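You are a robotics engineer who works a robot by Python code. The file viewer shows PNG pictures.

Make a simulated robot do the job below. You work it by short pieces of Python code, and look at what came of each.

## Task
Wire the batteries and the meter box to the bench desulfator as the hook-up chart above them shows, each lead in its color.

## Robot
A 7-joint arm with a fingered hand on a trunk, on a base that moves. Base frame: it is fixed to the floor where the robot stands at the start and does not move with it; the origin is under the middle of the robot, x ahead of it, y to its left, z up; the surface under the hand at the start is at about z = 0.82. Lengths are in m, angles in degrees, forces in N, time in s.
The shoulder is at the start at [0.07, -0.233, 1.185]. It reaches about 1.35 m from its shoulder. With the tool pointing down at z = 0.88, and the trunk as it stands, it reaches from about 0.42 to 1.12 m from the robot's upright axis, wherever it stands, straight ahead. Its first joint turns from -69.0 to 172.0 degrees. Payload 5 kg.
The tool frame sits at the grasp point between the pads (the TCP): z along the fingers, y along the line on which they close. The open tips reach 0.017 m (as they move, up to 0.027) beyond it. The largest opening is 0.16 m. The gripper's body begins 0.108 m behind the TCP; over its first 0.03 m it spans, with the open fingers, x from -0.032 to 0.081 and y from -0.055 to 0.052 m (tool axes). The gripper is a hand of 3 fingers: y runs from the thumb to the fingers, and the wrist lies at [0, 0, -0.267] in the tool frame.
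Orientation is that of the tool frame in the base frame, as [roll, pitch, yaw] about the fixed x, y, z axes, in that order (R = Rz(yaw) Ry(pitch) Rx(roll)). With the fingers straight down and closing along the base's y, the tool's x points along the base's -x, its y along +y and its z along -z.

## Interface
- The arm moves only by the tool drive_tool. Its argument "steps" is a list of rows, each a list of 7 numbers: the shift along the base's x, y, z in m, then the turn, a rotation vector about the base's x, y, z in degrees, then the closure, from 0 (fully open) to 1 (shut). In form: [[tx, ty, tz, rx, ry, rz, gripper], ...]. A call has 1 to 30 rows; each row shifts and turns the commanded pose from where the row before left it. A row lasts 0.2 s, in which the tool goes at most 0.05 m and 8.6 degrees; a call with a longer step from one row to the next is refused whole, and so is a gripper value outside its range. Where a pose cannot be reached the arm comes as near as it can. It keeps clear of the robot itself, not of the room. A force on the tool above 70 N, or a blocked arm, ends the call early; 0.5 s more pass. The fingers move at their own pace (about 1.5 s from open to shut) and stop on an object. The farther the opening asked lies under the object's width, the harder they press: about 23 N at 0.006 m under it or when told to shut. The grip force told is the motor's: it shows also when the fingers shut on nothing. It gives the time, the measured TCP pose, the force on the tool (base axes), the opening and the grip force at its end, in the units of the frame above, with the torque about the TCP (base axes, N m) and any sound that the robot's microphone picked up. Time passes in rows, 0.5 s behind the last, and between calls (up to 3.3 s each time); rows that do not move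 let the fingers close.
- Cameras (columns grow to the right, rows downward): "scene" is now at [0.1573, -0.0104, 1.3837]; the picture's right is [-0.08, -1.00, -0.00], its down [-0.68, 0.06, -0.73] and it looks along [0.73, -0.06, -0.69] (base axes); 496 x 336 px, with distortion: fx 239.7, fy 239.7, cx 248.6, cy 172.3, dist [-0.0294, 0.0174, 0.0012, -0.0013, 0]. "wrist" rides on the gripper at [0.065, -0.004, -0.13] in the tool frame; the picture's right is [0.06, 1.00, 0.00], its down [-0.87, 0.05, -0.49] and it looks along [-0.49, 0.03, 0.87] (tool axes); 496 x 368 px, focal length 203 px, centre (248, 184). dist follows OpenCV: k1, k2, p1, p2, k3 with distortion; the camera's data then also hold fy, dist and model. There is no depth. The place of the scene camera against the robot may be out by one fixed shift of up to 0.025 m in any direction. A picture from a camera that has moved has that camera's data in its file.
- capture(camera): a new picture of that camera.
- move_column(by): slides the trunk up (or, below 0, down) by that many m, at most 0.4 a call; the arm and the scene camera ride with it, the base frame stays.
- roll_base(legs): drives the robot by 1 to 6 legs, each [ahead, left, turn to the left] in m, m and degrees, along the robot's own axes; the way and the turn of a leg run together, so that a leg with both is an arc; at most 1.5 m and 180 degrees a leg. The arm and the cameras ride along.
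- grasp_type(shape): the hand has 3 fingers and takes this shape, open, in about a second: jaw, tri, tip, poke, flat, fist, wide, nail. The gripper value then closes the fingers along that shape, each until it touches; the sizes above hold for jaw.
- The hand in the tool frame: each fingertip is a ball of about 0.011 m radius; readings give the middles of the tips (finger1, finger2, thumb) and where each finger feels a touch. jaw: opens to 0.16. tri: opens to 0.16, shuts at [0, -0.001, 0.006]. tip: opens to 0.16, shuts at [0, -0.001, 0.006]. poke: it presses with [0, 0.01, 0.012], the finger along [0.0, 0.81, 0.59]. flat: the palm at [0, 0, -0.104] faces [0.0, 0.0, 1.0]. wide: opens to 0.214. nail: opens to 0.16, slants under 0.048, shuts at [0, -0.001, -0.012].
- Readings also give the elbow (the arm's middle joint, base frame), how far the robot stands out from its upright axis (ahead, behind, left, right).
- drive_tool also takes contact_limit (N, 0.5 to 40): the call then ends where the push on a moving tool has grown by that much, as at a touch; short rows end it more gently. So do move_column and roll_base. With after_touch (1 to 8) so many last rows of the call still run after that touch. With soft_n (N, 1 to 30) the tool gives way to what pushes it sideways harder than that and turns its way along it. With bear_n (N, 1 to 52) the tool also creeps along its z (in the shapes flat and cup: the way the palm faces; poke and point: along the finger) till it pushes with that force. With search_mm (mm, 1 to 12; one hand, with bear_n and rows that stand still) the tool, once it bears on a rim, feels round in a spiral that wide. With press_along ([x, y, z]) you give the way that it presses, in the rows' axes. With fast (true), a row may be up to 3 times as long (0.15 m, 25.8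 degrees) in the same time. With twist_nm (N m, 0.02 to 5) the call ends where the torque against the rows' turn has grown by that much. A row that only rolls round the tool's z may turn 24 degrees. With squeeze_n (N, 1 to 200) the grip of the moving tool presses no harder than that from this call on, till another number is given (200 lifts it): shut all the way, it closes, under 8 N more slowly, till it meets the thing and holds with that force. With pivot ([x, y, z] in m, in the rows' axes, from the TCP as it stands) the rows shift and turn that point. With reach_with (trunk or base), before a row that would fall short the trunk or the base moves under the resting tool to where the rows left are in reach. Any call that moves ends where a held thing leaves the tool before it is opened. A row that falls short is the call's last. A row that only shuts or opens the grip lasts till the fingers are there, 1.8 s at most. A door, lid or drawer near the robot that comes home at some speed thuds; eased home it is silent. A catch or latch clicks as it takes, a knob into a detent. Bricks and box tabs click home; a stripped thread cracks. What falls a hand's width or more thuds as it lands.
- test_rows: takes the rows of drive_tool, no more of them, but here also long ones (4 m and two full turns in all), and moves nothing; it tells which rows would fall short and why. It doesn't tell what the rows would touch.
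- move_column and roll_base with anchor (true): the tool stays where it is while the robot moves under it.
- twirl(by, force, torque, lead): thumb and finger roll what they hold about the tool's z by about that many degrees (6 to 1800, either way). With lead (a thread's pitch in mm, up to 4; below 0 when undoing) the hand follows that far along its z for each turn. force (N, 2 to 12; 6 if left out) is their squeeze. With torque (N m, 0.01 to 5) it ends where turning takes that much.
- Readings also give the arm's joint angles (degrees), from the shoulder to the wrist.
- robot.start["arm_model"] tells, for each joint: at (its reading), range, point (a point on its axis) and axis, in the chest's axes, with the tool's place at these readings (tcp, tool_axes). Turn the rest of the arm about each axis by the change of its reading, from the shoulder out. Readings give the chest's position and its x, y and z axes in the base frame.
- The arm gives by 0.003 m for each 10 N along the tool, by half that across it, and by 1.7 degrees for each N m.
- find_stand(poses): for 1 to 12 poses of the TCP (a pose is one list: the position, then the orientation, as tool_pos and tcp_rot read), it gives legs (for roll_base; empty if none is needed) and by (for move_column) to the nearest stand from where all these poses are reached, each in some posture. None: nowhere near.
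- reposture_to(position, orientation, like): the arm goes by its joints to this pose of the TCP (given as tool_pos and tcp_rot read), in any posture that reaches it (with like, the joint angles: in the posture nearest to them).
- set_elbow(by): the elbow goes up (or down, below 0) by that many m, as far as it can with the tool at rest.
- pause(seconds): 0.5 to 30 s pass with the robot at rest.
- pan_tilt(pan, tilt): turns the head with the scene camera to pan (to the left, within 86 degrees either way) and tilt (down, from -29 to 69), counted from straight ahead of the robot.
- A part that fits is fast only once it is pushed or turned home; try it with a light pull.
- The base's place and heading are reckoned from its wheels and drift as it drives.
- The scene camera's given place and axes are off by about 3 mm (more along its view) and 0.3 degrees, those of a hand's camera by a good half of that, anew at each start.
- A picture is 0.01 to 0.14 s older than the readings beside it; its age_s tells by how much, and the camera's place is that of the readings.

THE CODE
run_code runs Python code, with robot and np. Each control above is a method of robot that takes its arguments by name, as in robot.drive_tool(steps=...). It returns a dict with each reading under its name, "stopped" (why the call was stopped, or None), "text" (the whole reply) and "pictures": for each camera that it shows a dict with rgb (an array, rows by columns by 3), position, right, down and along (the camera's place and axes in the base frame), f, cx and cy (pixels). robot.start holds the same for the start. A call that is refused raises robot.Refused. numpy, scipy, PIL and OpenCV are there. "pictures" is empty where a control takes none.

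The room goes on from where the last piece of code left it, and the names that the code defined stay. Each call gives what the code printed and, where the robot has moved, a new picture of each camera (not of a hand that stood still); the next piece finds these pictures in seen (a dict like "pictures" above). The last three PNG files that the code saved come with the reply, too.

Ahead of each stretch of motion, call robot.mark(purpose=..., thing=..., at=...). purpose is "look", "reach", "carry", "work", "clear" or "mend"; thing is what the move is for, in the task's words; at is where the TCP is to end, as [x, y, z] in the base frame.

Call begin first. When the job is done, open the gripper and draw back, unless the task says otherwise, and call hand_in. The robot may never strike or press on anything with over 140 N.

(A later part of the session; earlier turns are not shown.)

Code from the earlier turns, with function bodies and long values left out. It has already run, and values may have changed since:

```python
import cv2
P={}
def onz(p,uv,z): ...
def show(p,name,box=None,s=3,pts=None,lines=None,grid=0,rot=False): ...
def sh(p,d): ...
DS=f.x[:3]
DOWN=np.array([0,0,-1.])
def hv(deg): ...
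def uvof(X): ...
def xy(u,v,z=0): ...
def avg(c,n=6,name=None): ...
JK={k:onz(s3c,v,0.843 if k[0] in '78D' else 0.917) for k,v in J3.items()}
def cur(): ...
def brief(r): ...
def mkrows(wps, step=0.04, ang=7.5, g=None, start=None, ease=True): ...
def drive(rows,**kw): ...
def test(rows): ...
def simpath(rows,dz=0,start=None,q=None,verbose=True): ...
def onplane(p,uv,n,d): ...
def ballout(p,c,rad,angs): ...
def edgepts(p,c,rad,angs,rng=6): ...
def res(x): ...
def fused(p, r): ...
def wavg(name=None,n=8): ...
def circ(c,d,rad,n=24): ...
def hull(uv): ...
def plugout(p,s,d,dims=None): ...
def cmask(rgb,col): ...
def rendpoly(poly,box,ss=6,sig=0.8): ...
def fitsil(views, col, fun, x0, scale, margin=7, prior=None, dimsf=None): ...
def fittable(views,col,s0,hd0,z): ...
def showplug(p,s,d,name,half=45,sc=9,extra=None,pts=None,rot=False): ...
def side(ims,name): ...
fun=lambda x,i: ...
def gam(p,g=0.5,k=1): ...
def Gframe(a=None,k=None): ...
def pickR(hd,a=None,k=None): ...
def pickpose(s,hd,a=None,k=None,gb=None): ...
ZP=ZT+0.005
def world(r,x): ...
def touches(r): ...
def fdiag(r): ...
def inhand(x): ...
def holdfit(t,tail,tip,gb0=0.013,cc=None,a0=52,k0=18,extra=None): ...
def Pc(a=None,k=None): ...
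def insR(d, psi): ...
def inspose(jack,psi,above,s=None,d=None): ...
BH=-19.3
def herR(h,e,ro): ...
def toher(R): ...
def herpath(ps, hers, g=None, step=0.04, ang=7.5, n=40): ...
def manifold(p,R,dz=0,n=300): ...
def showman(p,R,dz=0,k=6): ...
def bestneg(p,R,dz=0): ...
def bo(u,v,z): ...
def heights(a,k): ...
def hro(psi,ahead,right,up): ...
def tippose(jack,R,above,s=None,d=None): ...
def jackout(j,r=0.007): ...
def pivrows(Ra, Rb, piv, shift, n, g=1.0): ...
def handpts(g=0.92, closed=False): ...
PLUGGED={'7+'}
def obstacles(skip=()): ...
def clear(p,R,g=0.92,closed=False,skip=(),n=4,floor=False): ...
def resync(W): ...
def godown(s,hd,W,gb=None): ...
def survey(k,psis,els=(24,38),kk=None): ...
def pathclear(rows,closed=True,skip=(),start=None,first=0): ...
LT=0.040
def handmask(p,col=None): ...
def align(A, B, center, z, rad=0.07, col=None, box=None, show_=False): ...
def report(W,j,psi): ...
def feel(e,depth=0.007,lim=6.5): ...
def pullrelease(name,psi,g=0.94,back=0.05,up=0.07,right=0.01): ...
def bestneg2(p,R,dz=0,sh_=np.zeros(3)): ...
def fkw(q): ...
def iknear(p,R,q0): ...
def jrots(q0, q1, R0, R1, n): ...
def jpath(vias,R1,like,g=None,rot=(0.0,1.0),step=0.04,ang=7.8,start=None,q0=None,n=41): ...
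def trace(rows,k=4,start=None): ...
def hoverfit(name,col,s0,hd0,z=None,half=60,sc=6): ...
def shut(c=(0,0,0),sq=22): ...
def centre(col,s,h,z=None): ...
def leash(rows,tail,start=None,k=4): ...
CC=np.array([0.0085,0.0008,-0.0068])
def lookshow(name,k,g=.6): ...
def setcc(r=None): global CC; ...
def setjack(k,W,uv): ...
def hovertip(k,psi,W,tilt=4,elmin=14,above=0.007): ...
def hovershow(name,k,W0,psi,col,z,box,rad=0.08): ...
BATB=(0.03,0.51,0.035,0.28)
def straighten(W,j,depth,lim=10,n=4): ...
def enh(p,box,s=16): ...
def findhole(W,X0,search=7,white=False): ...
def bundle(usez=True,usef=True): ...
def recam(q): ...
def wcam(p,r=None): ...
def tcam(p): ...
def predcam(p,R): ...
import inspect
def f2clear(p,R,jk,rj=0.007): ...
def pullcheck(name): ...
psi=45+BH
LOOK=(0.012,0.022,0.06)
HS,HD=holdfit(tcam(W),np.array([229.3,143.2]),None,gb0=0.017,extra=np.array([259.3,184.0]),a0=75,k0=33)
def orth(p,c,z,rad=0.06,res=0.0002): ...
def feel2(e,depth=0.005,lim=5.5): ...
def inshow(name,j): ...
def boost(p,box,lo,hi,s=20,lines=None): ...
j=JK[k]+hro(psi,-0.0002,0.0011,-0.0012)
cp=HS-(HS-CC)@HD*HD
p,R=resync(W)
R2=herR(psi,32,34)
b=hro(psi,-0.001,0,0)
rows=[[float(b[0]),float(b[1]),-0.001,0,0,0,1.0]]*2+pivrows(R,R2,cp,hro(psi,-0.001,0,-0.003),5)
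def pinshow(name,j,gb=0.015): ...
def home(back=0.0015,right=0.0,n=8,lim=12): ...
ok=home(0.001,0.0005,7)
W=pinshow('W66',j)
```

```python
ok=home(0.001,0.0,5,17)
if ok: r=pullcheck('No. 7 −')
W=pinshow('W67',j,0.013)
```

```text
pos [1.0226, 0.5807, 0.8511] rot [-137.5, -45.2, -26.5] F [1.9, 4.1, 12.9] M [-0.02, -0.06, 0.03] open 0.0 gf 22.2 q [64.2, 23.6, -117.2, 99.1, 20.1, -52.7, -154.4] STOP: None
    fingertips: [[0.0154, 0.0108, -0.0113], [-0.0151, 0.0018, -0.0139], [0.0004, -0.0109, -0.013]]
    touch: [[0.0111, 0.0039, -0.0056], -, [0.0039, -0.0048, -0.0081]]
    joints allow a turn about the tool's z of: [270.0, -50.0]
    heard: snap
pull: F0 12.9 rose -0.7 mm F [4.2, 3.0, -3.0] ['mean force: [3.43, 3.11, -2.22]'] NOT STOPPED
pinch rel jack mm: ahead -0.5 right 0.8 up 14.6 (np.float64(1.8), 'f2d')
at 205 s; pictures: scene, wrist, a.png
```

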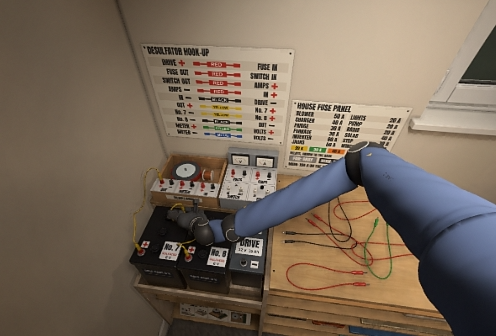

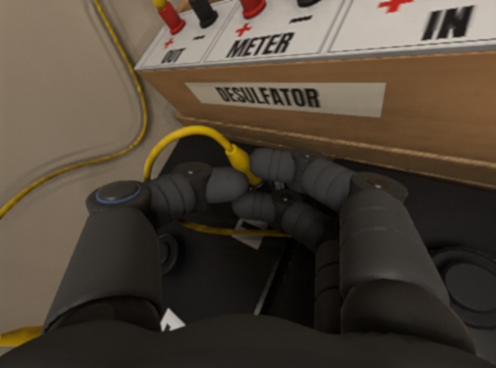

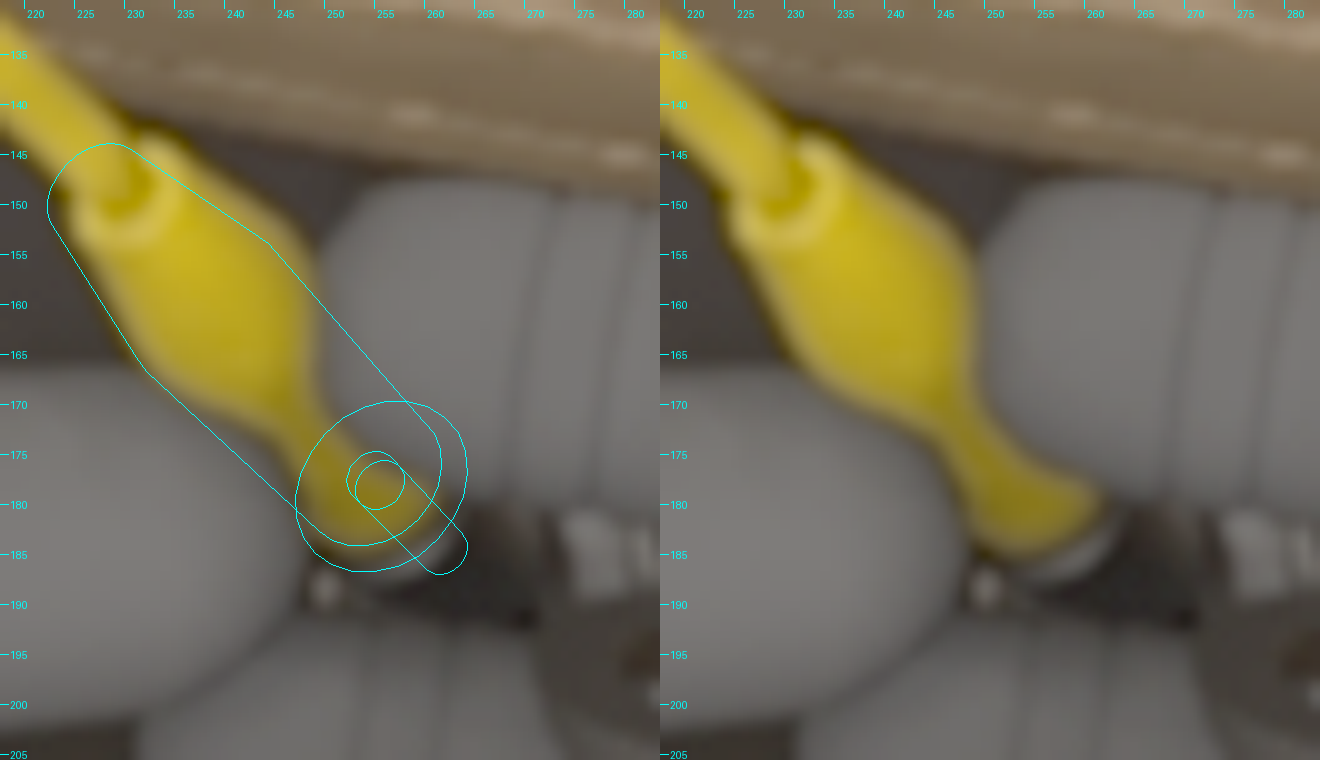

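```python
PLUGGED.add('7-');JK['7-']=j.copy()
sc=sh(avg('scene',8),DS)
# black plugs were also seen by the hand camera in W57
Wb=P['W57']
for uv in[(346,18),(294,48)]:
    s0=onz(Wb,uv,ZP);s,h,e=fittable([Wb],'black',s0,90+BH,ZP);print(np.round(uvof(s0),3),np.round(uvof(s),3),h-BH,e)
    if uv[0]>300:sB,hB=s,h
    else:sB2,hB2=s,h
side([showplug(gam(Wb,.7),sB,hv(hB),None,45,7),showplug(gam(Wb,.7),sB2,hv(hB2),None,45,7),showplug(sc,sB,hv(hB),None,30,10)],'a.png')
pp,Rp=pickpose(sB,hB);print('pick');showman(pp,Rp,0,8)
for ps in(-10,5,20,35,50):
    for el in(18,33):
        R=herR(ps+BH,el,34);p=JK['8-']+[0,0,0.03 if el<20 else .014]-R@cp;print('8-',ps,el,clear(p,R,closed=True,skip=('8-',),n=2));showman(p,R,0,5)
```

```text
noise 0.6904062213396011
[-0.042  0.218  0.826] [-0.038  0.215  0.826] 94.26066249948335 0.38182680462062585
[-0.041  0.179  0.826] [-0.035  0.184  0.826] 88.92077819455332 0.3884582877666341
pick
    [   5.   -7.   16.  109.   33. -115. -175.] elbow [-0.1  -0.26  0.93]
    [ 18.  46. -27. 105. -81. -26. -13.] elbow [-0.5  -0.04  1.11]
    [ 32.  56. -52. 106. -66. -18.  -8.] elbow [-0.54  0.02  1.21]
    [ 44.  60. -70. 107. -57. -14.  -5.] elbow [-0.55  0.05  1.27]
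    [ 57.  61. -89. 108. -50. -11.  -2.] elbow [-0.54  0.08  1.32]
    [  72.   59. -109.  108.  -41.   -8.    2.] elbow [-0.52  0.12  1.38]
    [ 83. -22. 125. 105.  76. -23.  54.] elbow [0.16 0.12 1.4 ]
    [ 96.  -9. 147. 107.  55. -13.  46.] elbow [0.06 0.19 1.51]
8- -10 18 [('cap', (0.032, 'f2d')), ('boxes', (0.0373, 'thm'))]
    [ -9. -23. -18.  97.  48.  -4. 103.] elbow [ 0.02 -0.44  0.98]
    [  49.   21.  -95.   97.  -46. -114.  -78.] elbow [-0.2   0.12  1.13]
    [  55.   21. -104.   99.  -30. -112.  -87.] elbow [-0.19  0.15  1.17]
    [  73.    8. -143.   97.   46. -115. -129.] elbow [-0.06  0.2   1.29]
8- -10 33 [('cap', (0.0246, 'f2d')), ('boxes', (0.0329, 'thm'))]
    [ -5. -23. -19. 100.  57. -21.  97.] elbow [ 0.03 -0.41  0.97]
    [  29.   16.  -58.   96.  -84. -114.  -70.] elbow [-0.2  -0.01  1.02]
    [  34.   19.  -66.   98.  -72. -110.  -75.] elbow [-0.22  0.03  1.04]
    [  55.   25. -106.  103.    8. -102. -122.] elbow [-0.23  0.15  1.18]
    [  72.    8. -143.   96.   84. -114. -164.] elbow [-0.06  0.19  1.28]
8- 5 18 [('D+', (0.027, 'f1p')), ('cap', (0.0341, 'f2d'))]
    [-15. -23. -10. 104.  25. -11.  99.] elbow [ 0.   -0.48  0.98]
    [ 10.  15. -61. 100.  75. -34. 127.] elbow [-0.25 -0.17  0.95]
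    [  47.   22.  -92.   99.  -84. -114.  -50.] elbow [-0.21  0.11  1.12]
    [  55.   22. -104.  101.  -68. -108.  -57.] elbow [-0.2   0.15  1.18]
    [  77.   11. -147.  104.   27. -103. -112.] elbow [-0.08  0.21  1.33]
8- 5 33 [('D+', (0.0265, 'f1p')), ('cap', (0.0283, 'f2d'))]
    [-11. -23. -12. 106.  37. -29.  93.] elbow [ 0.01 -0.45  0.98]
    [ 15.  16. -62. 103.  77. -54. 123.] elbow [-0.24 -0.13  0.96]
    [ 50.  23. -90. 102. -84. -96. -53.] elbow [-0.22  0.13  1.15]
    [  61.   27. -110.  107.  -24.  -91.  -96.] elbow [-0.25  0.18  1.23]
    [  85.   -6. -147.  102.  -84.  -60.    5.] elbow [0.08 0.18 1.4 ]
8- 20 18 [('D+', (0.0147, 'f1p')), ('cap', (0.037, 'f2d'))]
    [-16. -23.  -0. 108.   1. -20. 101.] elbow [-0.01 -0.49  0.98]
    [ 10.  25. -61. 106.  55. -34. 137.] elbow [-0.34 -0.15  0.97]
    [  37.   30. -100.  103.   78.  -49.  151.] elbow [-0.32  0.04  1.08]
    [  69.   15. -127.  103.  -84. -102.  -26.] elbow [-0.13  0.2   1.27]
    [  82.    9. -147.  107.  -33.  -95.  -58.] elbow [-0.06  0.22  1.38]
8- 20 33 [('D+', (0.0138, 'f1p')), ('cap', (0.0315, 'f2n'))]
    [-13. -23.  -4. 110.  14. -39.  94.] elbow [ 0.   -0.47  0.98]
    [ 13.  26. -60. 109.  49. -54. 141.] elbow [-0.34 -0.12  0.98]
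    [ 38.  33. -94. 108.  57. -64. 162.] elbow [-0.35  0.05  1.1 ]
    [  65.   29. -128.  109.   49.  -75. -161.] elbow [-0.27  0.19  1.25]
    [  87.    6. -147.  109.  -49.  -75.  -40.] elbow [-0.03  0.22  1.43]
8- 35 18 [('D+', (0.0095, 'f2p')), ('boxes', (0.0342, 'f1m'))]
    [-15. -12.   0. 109. -16. -25. 114.] elbow [-0.11 -0.45  0.94]
    [  8.  33. -56. 109.  32. -29. 149.] elbow [-0.41 -0.14  1.01]
    [ 28.  39. -85. 108.  48. -35. 160.] elbow [-0.42 -0.    1.08]
    [  49.   37. -114.  106.   62.  -43.  170.] elbow [-0.36  0.11  1.17]
    [  69.   24. -147.  104.   80.  -56. -178.] elbow [-0.22  0.2   1.27]
8- 35 33 [('D+', (0.0082, 'f2p')), ('boxes', (0.0352, 'f1d'))]
    [-12. -14.  -0. 112. -10. -46. 110.] elbow [-0.08 -0.43  0.94]
    [ 12.  34. -54. 111.  19. -48. 157.] elbow [-0.41 -0.11  1.02]
    [ 35.  41. -85. 111.  28. -51. 175.] elbow [-0.42  0.04  1.12]
    [  59.   39. -117.  111.   35.  -56. -167.] elbow [-0.36  0.15  1.23]
    [  80.   26. -147.  111.   38.  -63. -142.] elbow [-0.23  0.23  1.36]
8- 50 18 [('D+', (-0.003, 'f2p')), ('boxes', (0.0253, 'f1m'))]
    [-11.  -0.   1. 107. -33. -24. 128.] elbow [-0.2  -0.38  0.93]
    [ 10.  40. -54. 108.  13. -20. 158.] elbow [-0.46 -0.11  1.05]
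    [ 31.  46. -84. 108.  30. -23. 169.] elbow [-0.46  0.02  1.13]
    [  52.   44. -114.  107.   44.  -28.  178.] elbow [-0.42  0.11  1.21]
    [  72.   31. -147.  105.   63.  -38. -169.] elbow [-0.29  0.2   1.3 ]
8- 50 33 [('D+', (-0.0018, 'f2p')), ('boxes', (0.0261, 'f1m'))]
    [ -7.  -5.   4. 110. -38. -45. 128.] elbow [-0.15 -0.37  0.93]
    [ 16.  41. -55. 111.  -1. -36. 169.] elbow [-0.46 -0.07  1.07]
    [  37.   47.  -83.  111.   10.  -37. -179.] elbow [-0.46  0.05  1.16]
    [  60.   44. -115.  110.   22.  -39. -167.] elbow [-0.41  0.14  1.26]
    [  80.   31. -147.  110.   37.  -44. -150.] elbow [-0.28  0.23  1.37]
at 205 s; pictures: a.png
```

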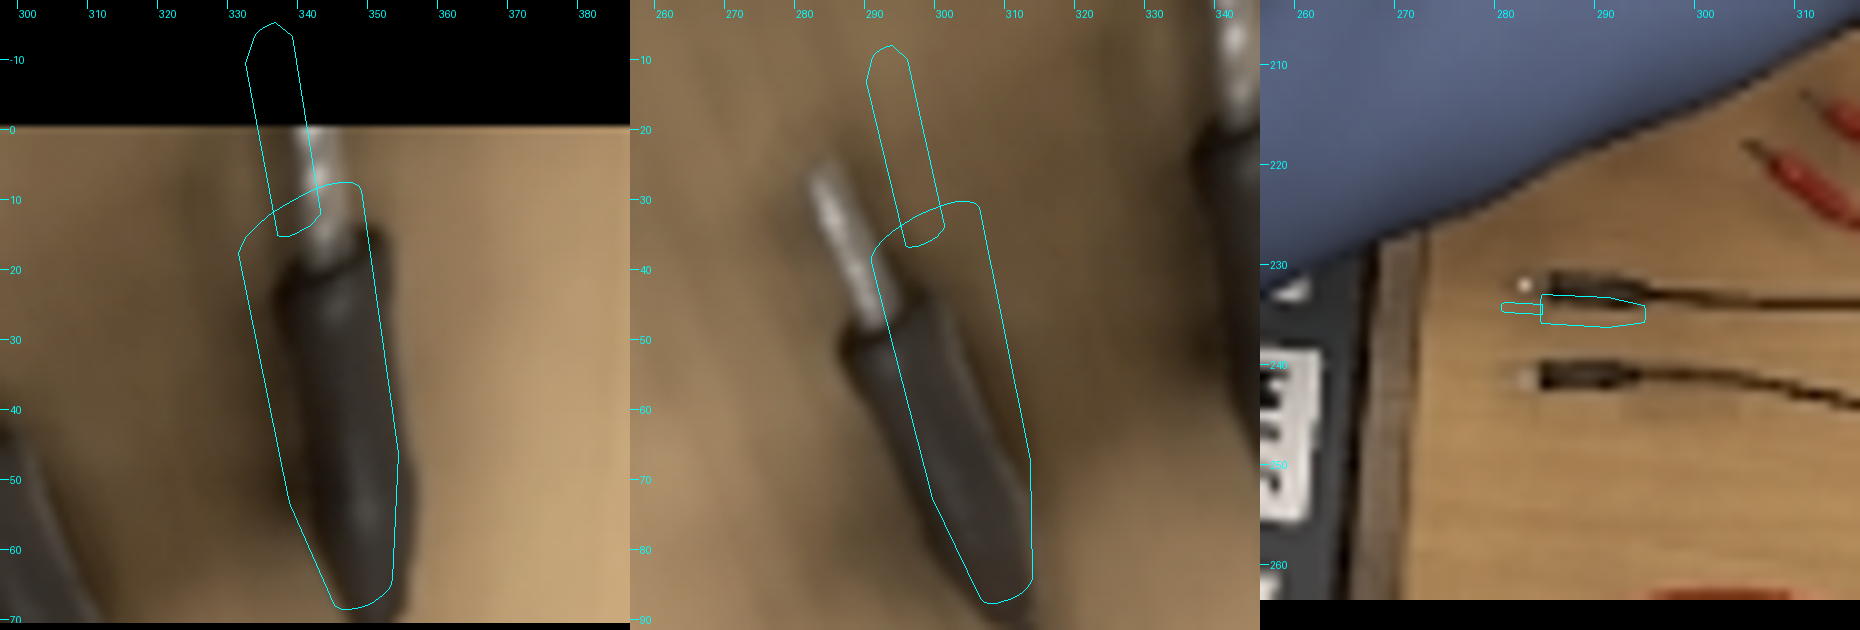

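```python
_cm=cmask
def cmask(rgb,col):
    if col!='black':return _cm(rgb,col)
    R_=rgb[...,0].astype('f4');bg=cv2.morphologyEx(R_,cv2.MORPH_CLOSE,cv2.getStructuringElement(cv2.MORPH_ELLIPSE,(27,27)));bg=cv2.GaussianBlur(bg,(0,0),3)
    return np.clip((0.85-(R_+3)/(bg+3))/0.3,0,1)
o=[]
for uv in[(345,19),(292,48)]:
    s0=onz(Wb,uv,ZP);s,h,e=fittable([Wb],'black',s0,90+BH,ZP);print(np.round(uvof(s0),3),np.round(uvof(s),3),h-BH,e);o.append((s,h))
(sB,hB),(sB2,hB2)=o
side([showplug(gam(Wb,.7),sB,hv(hB),None,45,7),showplug(gam(Wb,.7),sB2,hv(hB2),None,45,7),showplug(sc,sB,hv(hB),None,30,10)],'a.png')
def leave(psi,g=0.94):
    p,R=cur();p1=p+hro(psi,-0.016,0,0.018)
    return [[0,0,0,0,0,0,g]]+mkrows([(p1,R,min(g,0.93) if g<0.95 else g)],step=0.012,ease=False),p,p1,R
rel,p,p1,R=leave(psi)
pp,Rp=pickpose(sB,hB);hov=pp+[0,0,0.06]
rows=jpath([p+hro(psi,-0.04,0.01,0.07),xy(0.2,0.2,0.99),xy(0.03,0.21,0.96),hov],Rp,[65,60,-100,108,-45,-10,0],g=0.92,rot=(0.12,0.97),start=(p1,R))
print(len(rel),len(rows));trace(rows,4,start=(p1,R));print(pathclear(rows,closed=False,start=(p1,R),first=2))
print(simpath(rel+rows,verbose=False));test(rel+rows)
```

```text
[-0.043  0.218  0.826] [-0.041  0.215  0.826] 95.09209361162608 0.2331125788569543
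[-0.04   0.178  0.826] [-0.037  0.178  0.826] 97.03482082086266 0.21864046351879082
goal q [ 69.  63. -98. 112. -50.  -8.   3.] err 0.0000
4 22
   3 [0.3  0.21 0.96] head 49 el 35 roll 52
   7 [0.2  0.2  0.99] head 55 el 43 roll 86
   11 [0.12 0.2  0.98] head 63 el 52 roll 121
   15 [0.05 0.21 0.97] head 73 el 60 roll 158
   19 [-0.02  0.22  0.93] head 89 el 67 roll -158
   21 [-0.05  0.22  0.88] head 95 el 69 roll -144
(19, ('boxes', (0.0615, 'thm')))
(array([ 66.2475,  62.981 , -94.3664, 112.2856, -51.4218,  -8.2638,   2.0827]), (np.float64(8.02699261358168e-16), np.float64(17.906349265356013)))
26 every row is in reach
fingertips at the last pose, as now bent (base frame): [[0.838, 0.172, 0.892], [0.866, 0.181, 0.904], [0.862, 0.164, 0.895]]
at 205 s; pictures: scene, wrist, a.png
```

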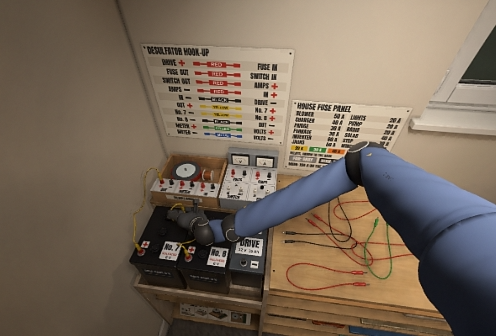

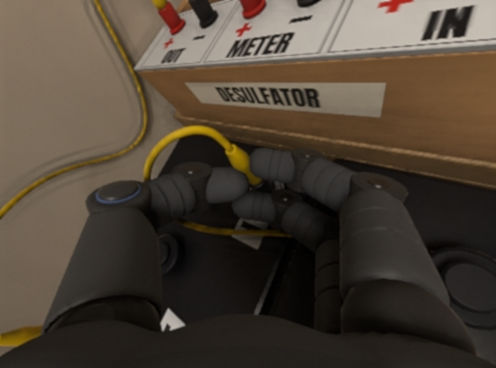

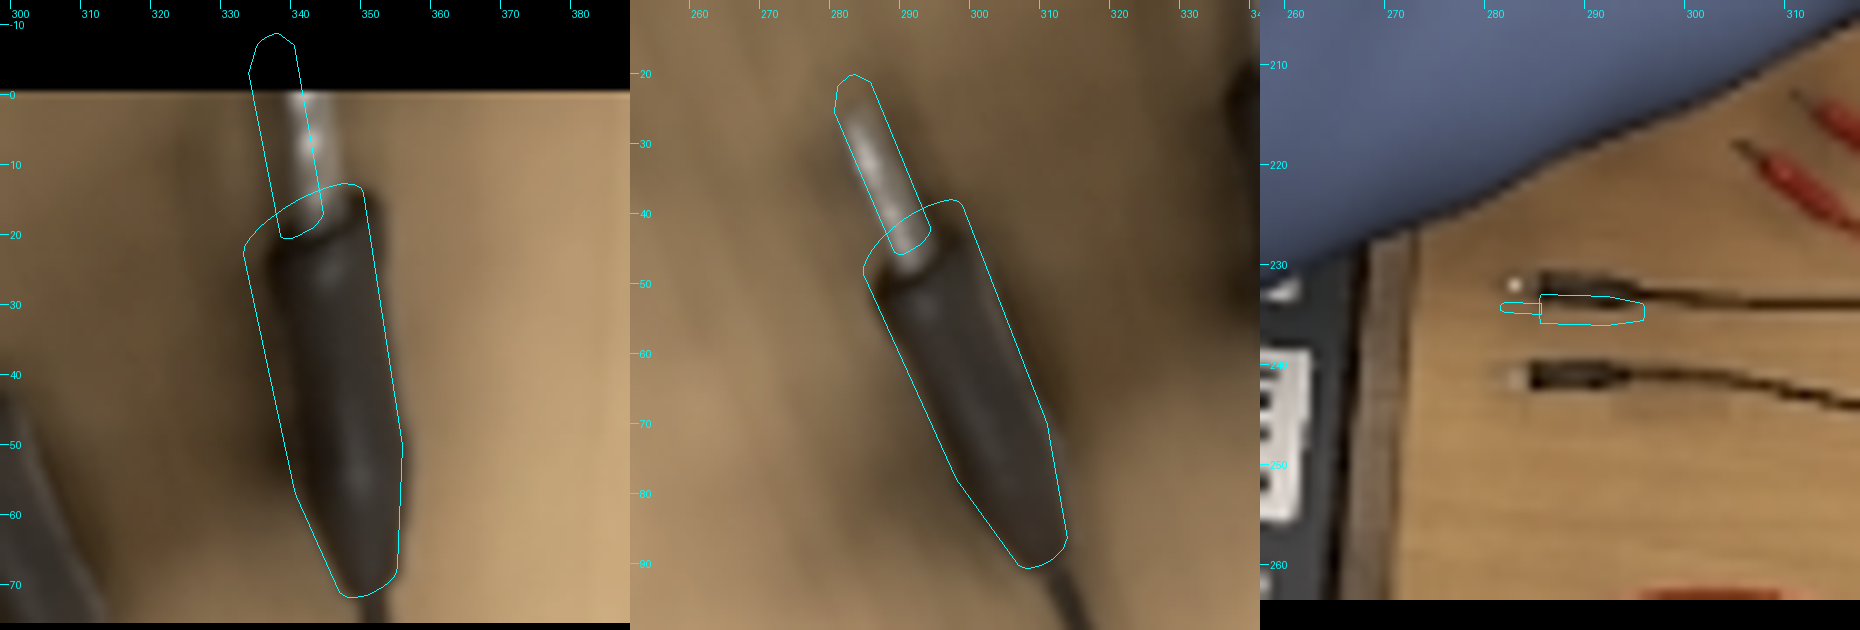

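```python
def fitpts(W,shp,tlp,z=None):
    z=z or ZP;a=onz(W,shp,z);b=onz(W,tlp,z);d=a-b;h=np.degrees(np.arctan2(d[1],d[0]));L=np.linalg.norm(d)
    s=a-hv(h)*(L-LT)*0.4;print('fitpts',np.round(uvof(s),3),'bench hd %.1f length %.1f'%(h-BH,L*1e3));return s,h
sB,hB=fitpts(Wb,(345,19),(351.5,70));sB2,hB2=fitpts(Wb,(292,47),(310.5,88.5))
pp,Rp=pickpose(sB,hB);hov=pp+[0,0,0.06]
rows=jpath([p+hro(psi,-0.04,0.01,0.07),xy(0.2,0.2,0.99),xy(0.03,0.21,0.96),hov],Rp,[65,60,-100,108,-45,-10,0],g=0.92,rot=(0.12,0.97),start=(p1,R))
robot.mark(purpose="clear", thing="yellow plug in No. 7 −", at=list(map(float,p1)))
r=drive(rel)
robot.mark(purpose="reach", thing="first plug of a black lead", at=list(map(float,hov)))
r=drive(rows)
W,s,h=hoverfit('W68','black',sB,hB)
```

```text
fitpts [-0.042  0.217  0.826] bench hd 92.3 length 39.3
fitpts [-0.039  0.178  0.826] bench hd 98.1 length 38.7
goal q [ 69.  63. -98. 113. -49.  -9.   5.] err 0.0000
pos [1.0076, 0.5722, 0.8704] rot [-137.8, -45.1, -26.1] F [0.1, 0.6, -1.1] M [-0.03, -0.02, 0.03] open 0.0099 gf 0.1 q [65.2, 25.1, -117.3, 103.0, 20.0, -54.8, -155.1] STOP: None
    fingertips: [[0.0141, 0.016, -0.0115], [-0.0146, 0.0156, -0.0114], [0.0002, -0.0176, -0.0145]]
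    joints allow a turn about the tool's z of: [280.0, -50.0]
pos [0.8567, 0.1752, 0.8851] rot [167.0, 17.2, -144.7] F [-0.2, -0.6, -0.3] M [-0.01, -0.01, 0.0] open 0.0124 gf 0.2 q [65.3, 63.5, -92.8, 113.5, -51.5, -9.7, 4.7] STOP: None
    fingertips: [[0.0144, 0.0168, -0.0122], [-0.0146, 0.0175, -0.0126], [-0.0001, -0.0181, -0.0137]]
    joints allow a turn about the tool's z of: [170.0, -180.0]
fit [0.8555 0.185  0.8255] [-0.04   0.216  0.826] hd 73.1 (bench 92.4) e 0.129
at 213 s; pictures: scene, wrist, a.png
```

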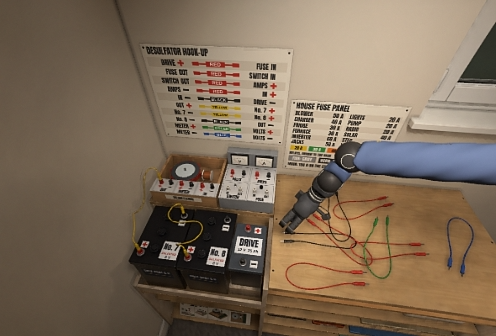

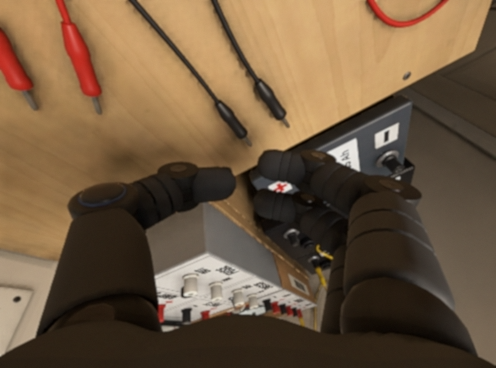

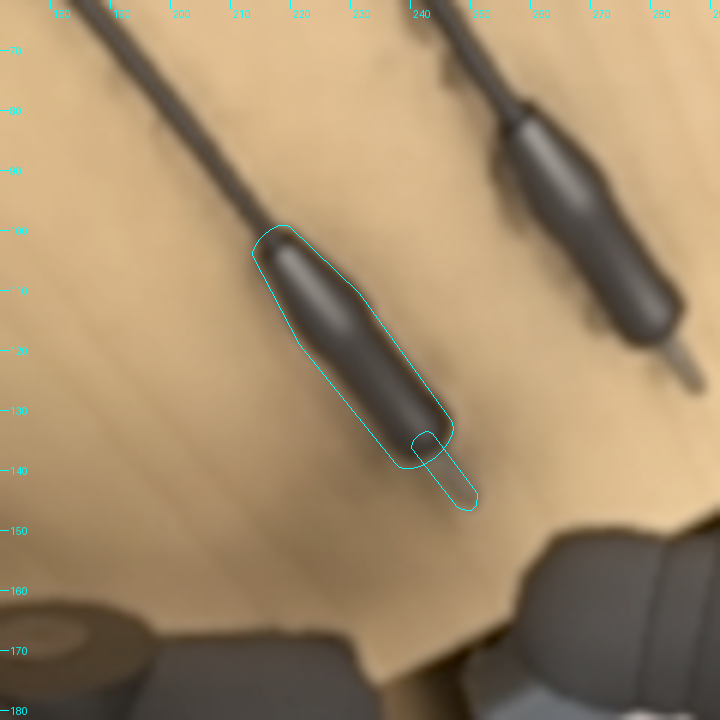

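```python
AA=70;GB=0.018
pp,Rp=pickpose(s,h)
robot.mark(purpose="reach", thing="first plug of a black lead", at=list(map(float,pp)))
r=godown(s,h,W)
W=wavg('W69');c=pp-W['tp'];print('correction along %.1f left %.1f z %.1f'%(c@hv(h)*1e3,c@hv(h+90)*1e3,c[2]*1e3))
showplug(gam(W,.6),s,hv(h),'a.png',50,7)
```

```text
pos [0.8579, 0.1755, 0.8236] rot [167.9, 15.9, -144.9] F [0.7, -0.1, 4.1] M [-0.02, -0.01, 0.03] open 0.0129 gf 0.1 q [62.4, 60.5, -95.2, 108.8, -48.0, -11.7, 2.3] STOP: stopped in row 13: the force on the tool changed by as much as was asked; the commanded pose now lies on the row's line, as far along as the tool got
    fingertips: [[0.0144, 0.0168, -0.0122], [-0.0146, 0.0175, -0.0126], [0.0, -0.0169, -0.0123]]
    touch: [-, -, [0.007, -0.0198, -0.002]]
    joints allow a turn about the tool's z of: [170.0, -180.0]
    stopped in row 13: the force on the tool changed by as much as was asked; the commanded pose now lies on the row's line, as far along as the tool got
    f1 z 0.8345 
    f2 z 0.8430 
    th z 0.8318 ('touch rel', array([-0.0027, -0.0027, -0.0122]), 'z 0.8196')
off target [ 0.0005 -0.0006  0.0004]
correction along 1.1 left 1.7 z -0.5
at 217 s; pictures: scene, wrist, a.png
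```

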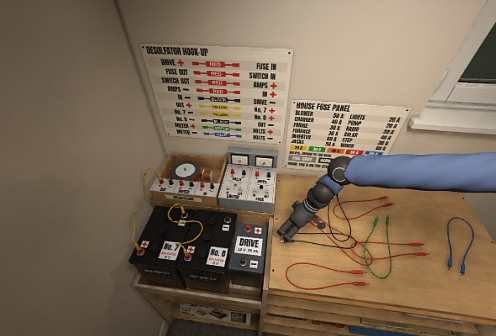

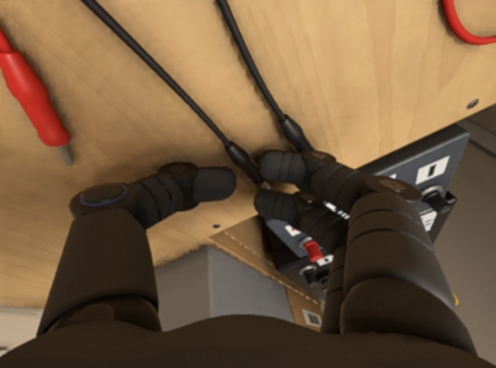

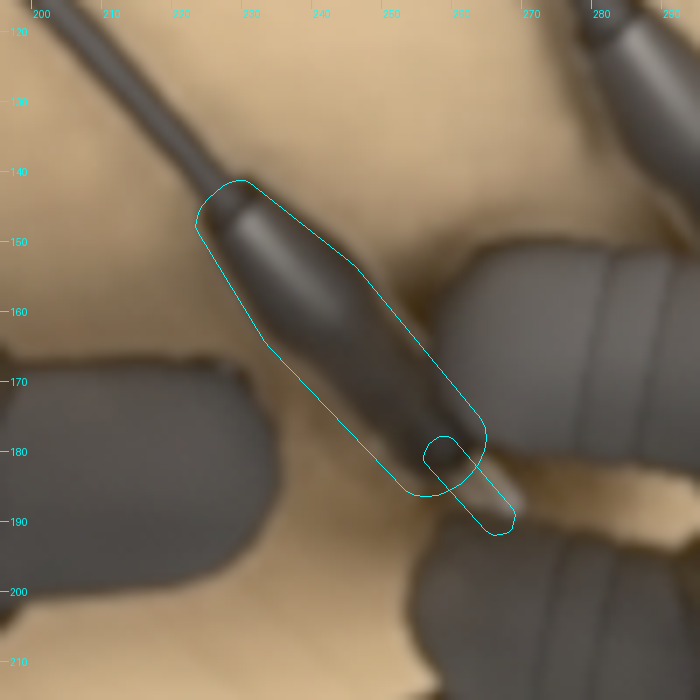

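```python
r=shut(0.002*hv(h+90))
W=wavg('W70');show(gam(W,.5),'a.png',(200,120,300,220),7,grid=10)
```

```text
pos [0.8562, 0.1761, 0.823] rot [167.6, 15.7, -145.0] F [-1.4, -0.5, 8.5] M [-0.02, 0.27, 0.0] open 0.0 gf 22.4 q [62.2, 60.4, -95.2, 108.7, -48.1, -11.5, 2.4] STOP: None
    mean force: [-0.04, -0.47, 6.03]
    fingertips: [[0.0144, 0.0131, -0.0129], [-0.0149, 0.0038, -0.0148], [0.0004, -0.0089, -0.015]]
    touch: [[0.0135, 0.0084, -0.0085], -, [0.005, -0.0025, -0.0091]]
    joints allow a turn about the tool's z of: [170.0, -180.0]
    f1 z 0.8339 ('touch rel', array([ 0.004 , -0.0017, -0.0049]), 'z 0.8291')
    f2 z 0.8417 
    th z 0.8352 ('touch rel', array([-0.007 ,  0.0043, -0.0055]), 'z 0.8297')
GAP 0.0220
at 218 s; pictures: scene, wrist, a.png
```

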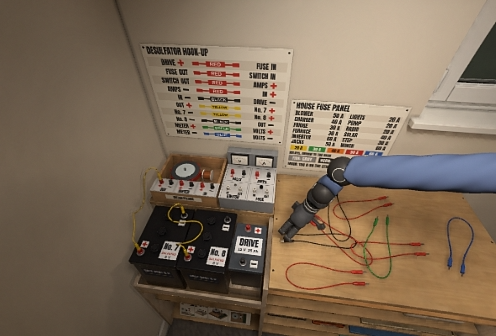

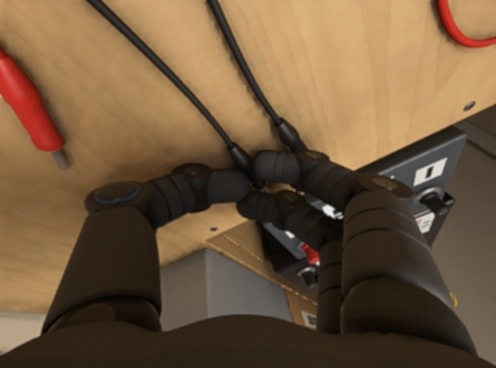

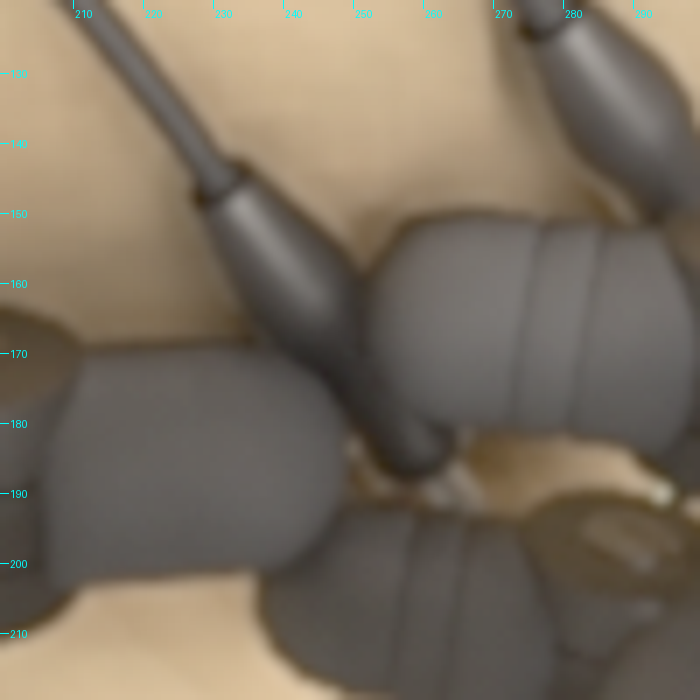

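```python
setcc();HS,HD=holdfit(tcam(W),np.array([231,145.]),None,gb0=0.018,extra=np.array([258.5,182.5]),a0=70,k0=33)
k='8-'
for ps in(8,14):
    psi=ps+BH;Ri=herR(psi,20,34);pj=tippose(JK[k],Ri,0.007);pl=pj+hro(psi,*LOOK);p,R=cur()
    rows=jpath([p+[0,0,0.04],xy(0.04,0.22,0.94),pl+bo(-0.05,-0.01,0.02),pl],Ri,[66,22,-122,105,-25,-98,-80],g=1.0,rot=(0.08,0.95),step=0.033)
    print(len(rows),pathclear(rows),clear(pl,Ri,closed=True));q,w=simpath(rows,verbose=False);print(np.round(q),w);test(rows)
    r2=mkrows([(pj,Ri)],start=(pl,Ri))+pivrows(Ri,herR(psi,33,34),cp,[0,0,-.015],4);print(np.round(simpath(r2,start=(pl,Ri),q=q,verbose=False)[0]));test(rows+r2)
trace(rows,3)
```

```text
hold [ 0.009   0.0021 -0.0075 70.5324 32.0374  0.0163] res [ 0.7  0.4  0.3 -0.9 -0.1  0.1 -0.2  0.2] tip [-0.0168  0.0182  0.0033]
goal q [  74.   26. -122.  113.  -29.  -99.  -83.] err 0.0000
19 (18, ('boxes', (0.0456, 'f2d'))) [('boxes', (0.0456, 'f2d')), ('D+', (0.0629, 'f2p')), ('8-', (0.0649, 'f2m')), ('SWO', (0.0814, 'f1n'))]
[  93.  -23. -147.  111.  -84.  -52.   35.] (np.float64(0.34195255110832984), np.float64(0.0))
19 every row is in reach
fingertips at the last pose, as now bent (base frame): [[0.962, 0.362, 0.944], [0.958, 0.388, 0.926], [0.965, 0.389, 0.945]]
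[  84.   -2. -143.  103.  -84.  -64.   -1.]
25 every row is in reach
fingertips at the last pose, as now bent (base frame): [[0.955, 0.386, 0.871], [0.948, 0.412, 0.855], [0.959, 0.413, 0.872]]
goal q [  81.   21. -133.  114.  -30.  -95.  -74.] err 0.0000
19 (18, ('boxes', (0.0448, 'f2d'))) [('boxes', (0.0448, 'f2d')), ('D+', (0.061, 'f2p')), ('8-', (0.0649, 'f2m')), ('SWO', (0.0784, 'f1d'))]
[  76.   24. -124.  113.  -52.  -97.  -61.] (np.float64(7.81094282549418e-07), np.float64(6.440797451900295))
19 every row is in reach
fingertips at the last pose, as now bent (base frame): [[0.966, 0.362, 0.944], [0.96, 0.387, 0.926], [0.966, 0.389, 0.945]]
[  74.   22. -123.  109.  -46.  -83.  -68.]
25 every row is in reach
fingertips at the last pose, as now bent (base frame): [[0.956, 0.385, 0.87], [0.946, 0.41, 0.855], [0.957, 0.412, 0.871]]
   2 [-0.04  0.22  0.88] head 74 el 72 roll -174
   5 [-0.    0.22  0.92] head 40 el 69 roll 134
   8 [0.04 0.22 0.94] head 22 el 60 roll 97
   11 [0.08 0.23 0.95] head 15 el 48 roll 72
   14 [0.12 0.25 0.96] head 13 el 35 roll 52
   17 [0.17 0.26 0.95] head 14 el 20 roll 34
   18 [0.18 0.27 0.94] head 14 el 20 roll 34
at 218 s; pictures: scene, wrist
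```

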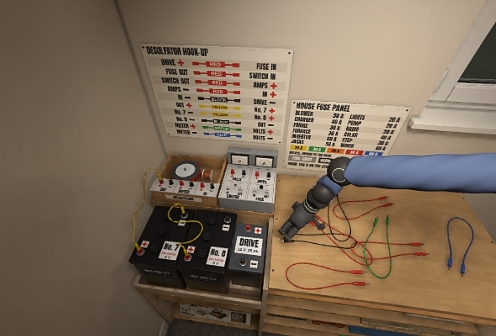

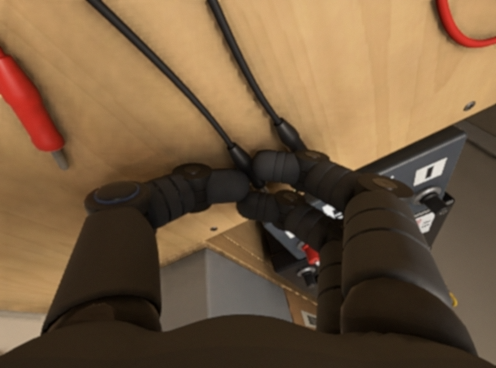

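```python
robot.mark(purpose="carry", thing="black lead's plug to No. 8 −", at=list(map(float,pj)))
r=drive(rows)
W=lookshow('W71',k,.5)
```

```text
pos [0.9785, 0.3788, 0.9343] rot [-123.0, -51.0, -67.9] F [-0.4, -0.3, 0.6] M [0.03, 0.02, -0.01] open 0.0 gf 14.8 q [71.4, 24.8, -117.3, 112.2, -66.2, -98.7, -52.8] STOP: None
    fingertips: [[0.0151, 0.0122, -0.0122], [-0.0149, 0.0044, -0.0148], [0.0001, -0.0099, -0.0139]]
    touch: [[0.0108, 0.0051, -0.0083], -, [0.0051, -0.0033, -0.0079]]
    joints allow a turn about the tool's z of: [270.0, -120.0]
jack predicted [274.7608 246.9841]
at 223 s; pictures: scene, wrist, a.png
```

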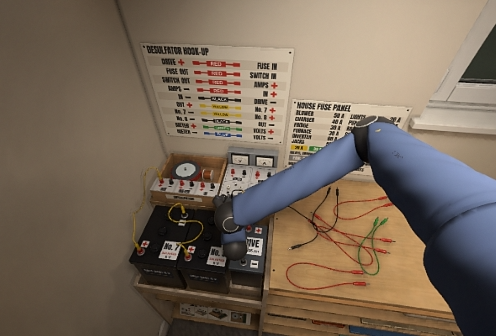

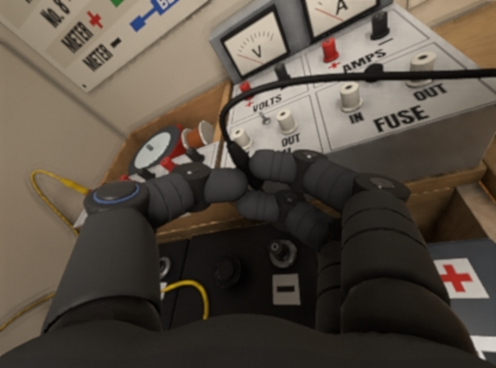

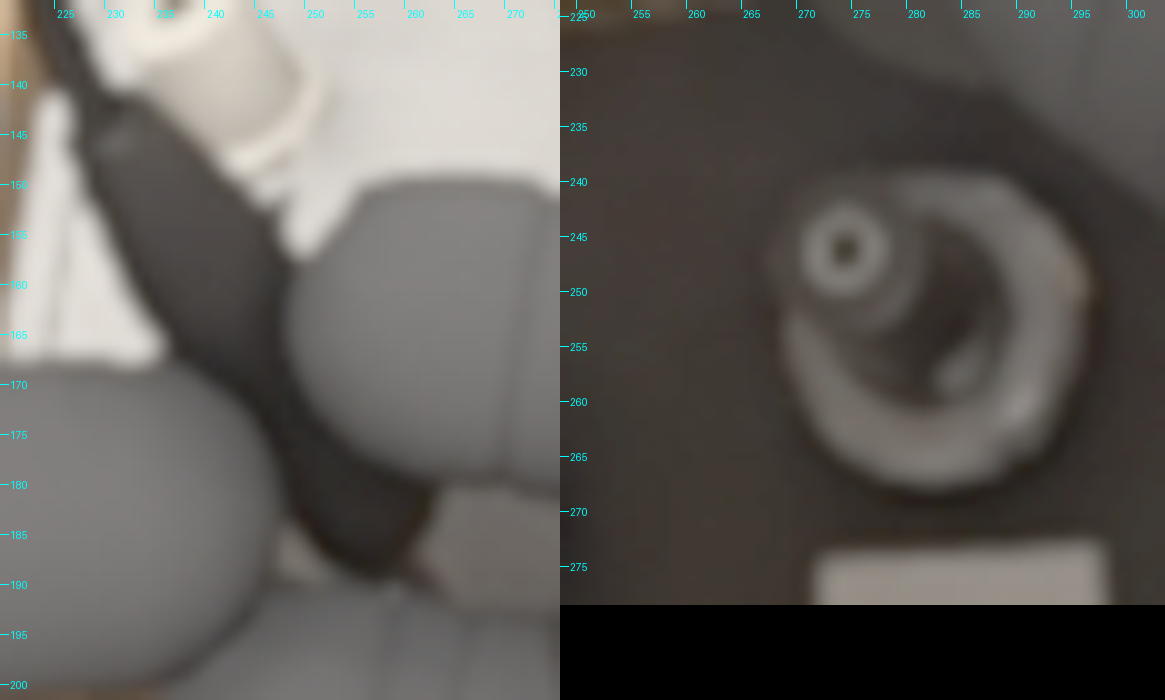

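```python
setcc();HS,HD=holdfit(tcam(W),np.array([230.3,143.3]),None,gb0=0.017,extra=np.array([257.6,183.5]),a0=75,k0=33)
setjack(k,W,(274.4,246.1));W0=W
side([showplug(gam(tcam(W),.7),HS,HD,None,38,9),showplug(gam(tcam(W),.35),HS,HD,None,38,9)],'a.png')
rows,ph,Ri=hovertip(k,psi,W,tilt=3,above=0.006)
print([f2clear(tippose(JK[k],Ri,-d),Ri,JK[k]) for d in(0,.003,.006,.010,.016)])
test(rows);print(simpath(rows,verbose=False))
show(gam(W,.7),'b.png',None,2.4)
```

```text
hold [ 0.0086  0.0015 -0.007  74.1808 31.0476  0.016 ] res [ 1.   1.2  0.4 -0.5 -0.2  0.2 -0.5  0.4] tip [-0.0178  0.0174  0.0017]
8- moved mm [1. 0. 0.]
el 19 [('D+', (0.0167, 'f1p')), ('cap', (0.0335, 'f2d')), ('boxes', (0.0368, 'f1n')), ('D-', (0.0404, 'palm'))]
[(np.float64(3.1), 'f2d'), (np.float64(0.8), 'f2d'), (np.float64(-1.0), 'f2d'), (np.float64(-2.7), 'f2d'), (np.float64(-3.2), 'f2d')]
5 every row is in reach
fingertips at the last pose, as now bent (base frame): [[0.958, 0.389, 0.886], [0.951, 0.411, 0.866], [0.958, 0.416, 0.886]]
(array([  73.127 ,   17.3616, -128.9076,  106.0095,  -50.2257,  -97.925 ,  -59.4045]), (np.float64(9.38425565872418e-16), np.float64(16.4413254711244)))
at 223 s; pictures: scene, wrist, a.png, b.png
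```

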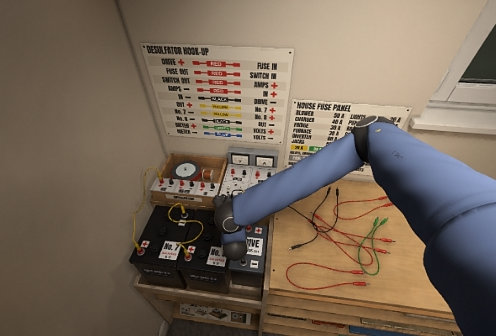

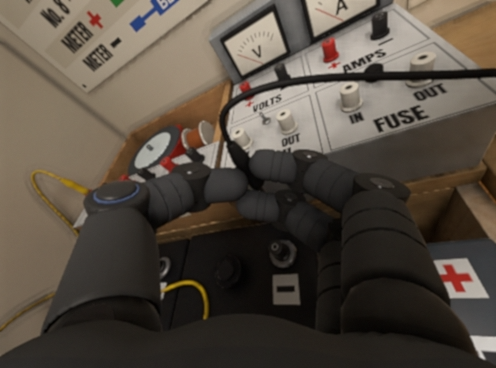

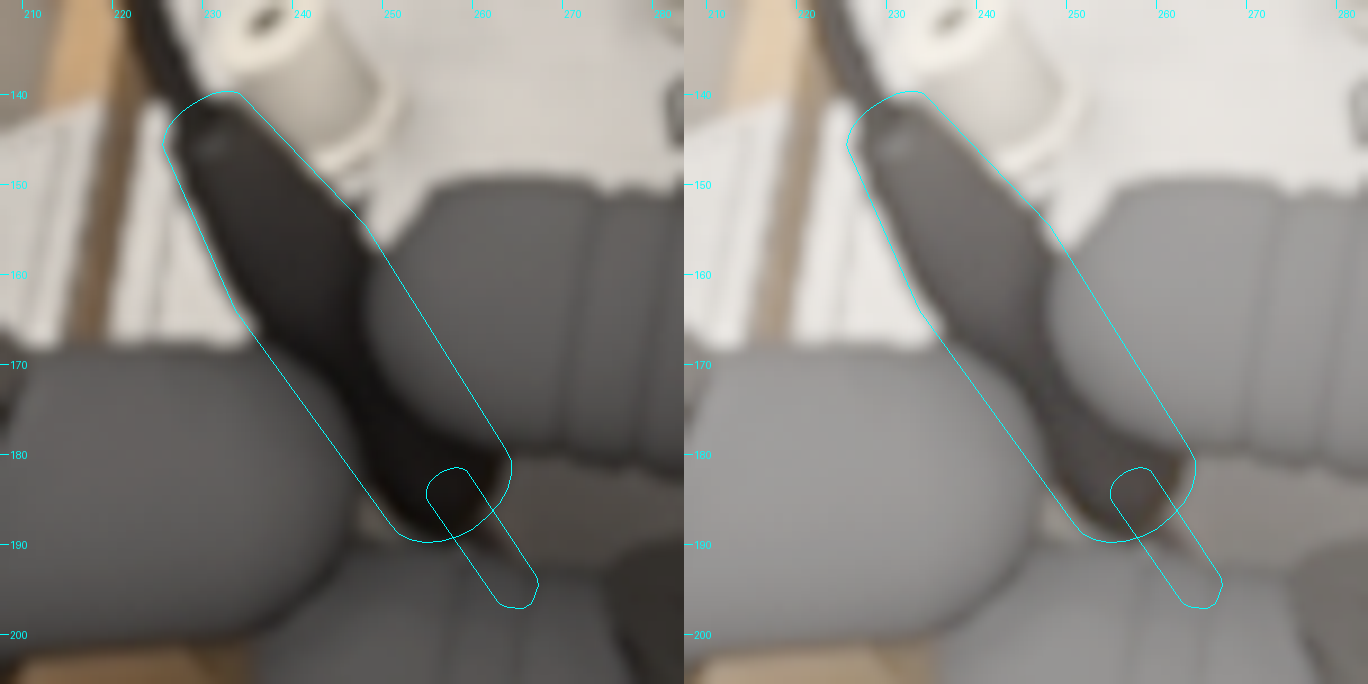

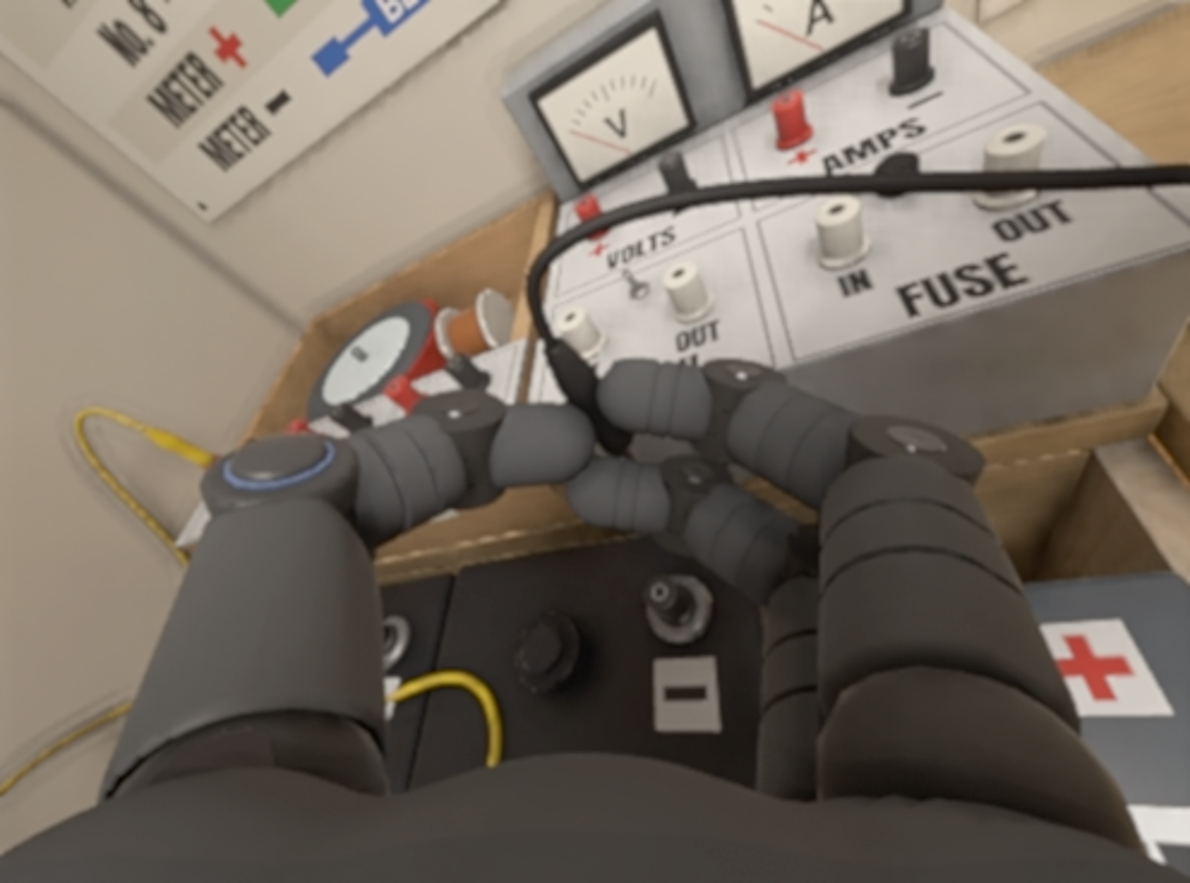

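```python
src=inspect.getsource(align).replace('x/[6,6,1.5]','x/[6,6,0.15]');exec(src)
r=drive(rows)
W,j,e=hovershow('W72',k,W0,psi,'black',0.8205,BATB,0.06)
report(W,JK[k],psi)
c=JK[k]+hro(psi,-0.02,-0.01,0);side([orth(W0,c,0.8205),orth(W,c,0.8205)],'b.png')
```

```text
pos [0.972, 0.4042, 0.8782] rot [-123.3, -54.3, -67.3] F [0.4, -0.3, -0.3] M [-0.03, 0.03, -0.03] open 0.0 gf 9.9 q [68.0, 19.3, -120.7, 105.1, -65.8, -101.2, -51.6] STOP: None
    fingertips: [[0.0146, 0.0105, -0.0124], [-0.0149, 0.0044, -0.0148], [0.0001, -0.0105, -0.0136]]
    touch: [[0.0121, 0.0043, -0.0094], -, [0.0058, -0.0025, -0.0063]]
    joints allow a turn about the tool's z of: [260.0, -130.0]
align mm [ 0.17  0.37 -0.  ] ncc 0.99 n 5276
tip->jack ahead -2.2 right 0.0 down 7.5 mm pin lean ahead -2.9 right 0.1 deg
tip->jack ahead -2.4 right 0.4 down 7.5 mm pin lean ahead -2.9 right 0.1 deg
at 224 s; pictures: scene, wrist, a.png, b.png
```

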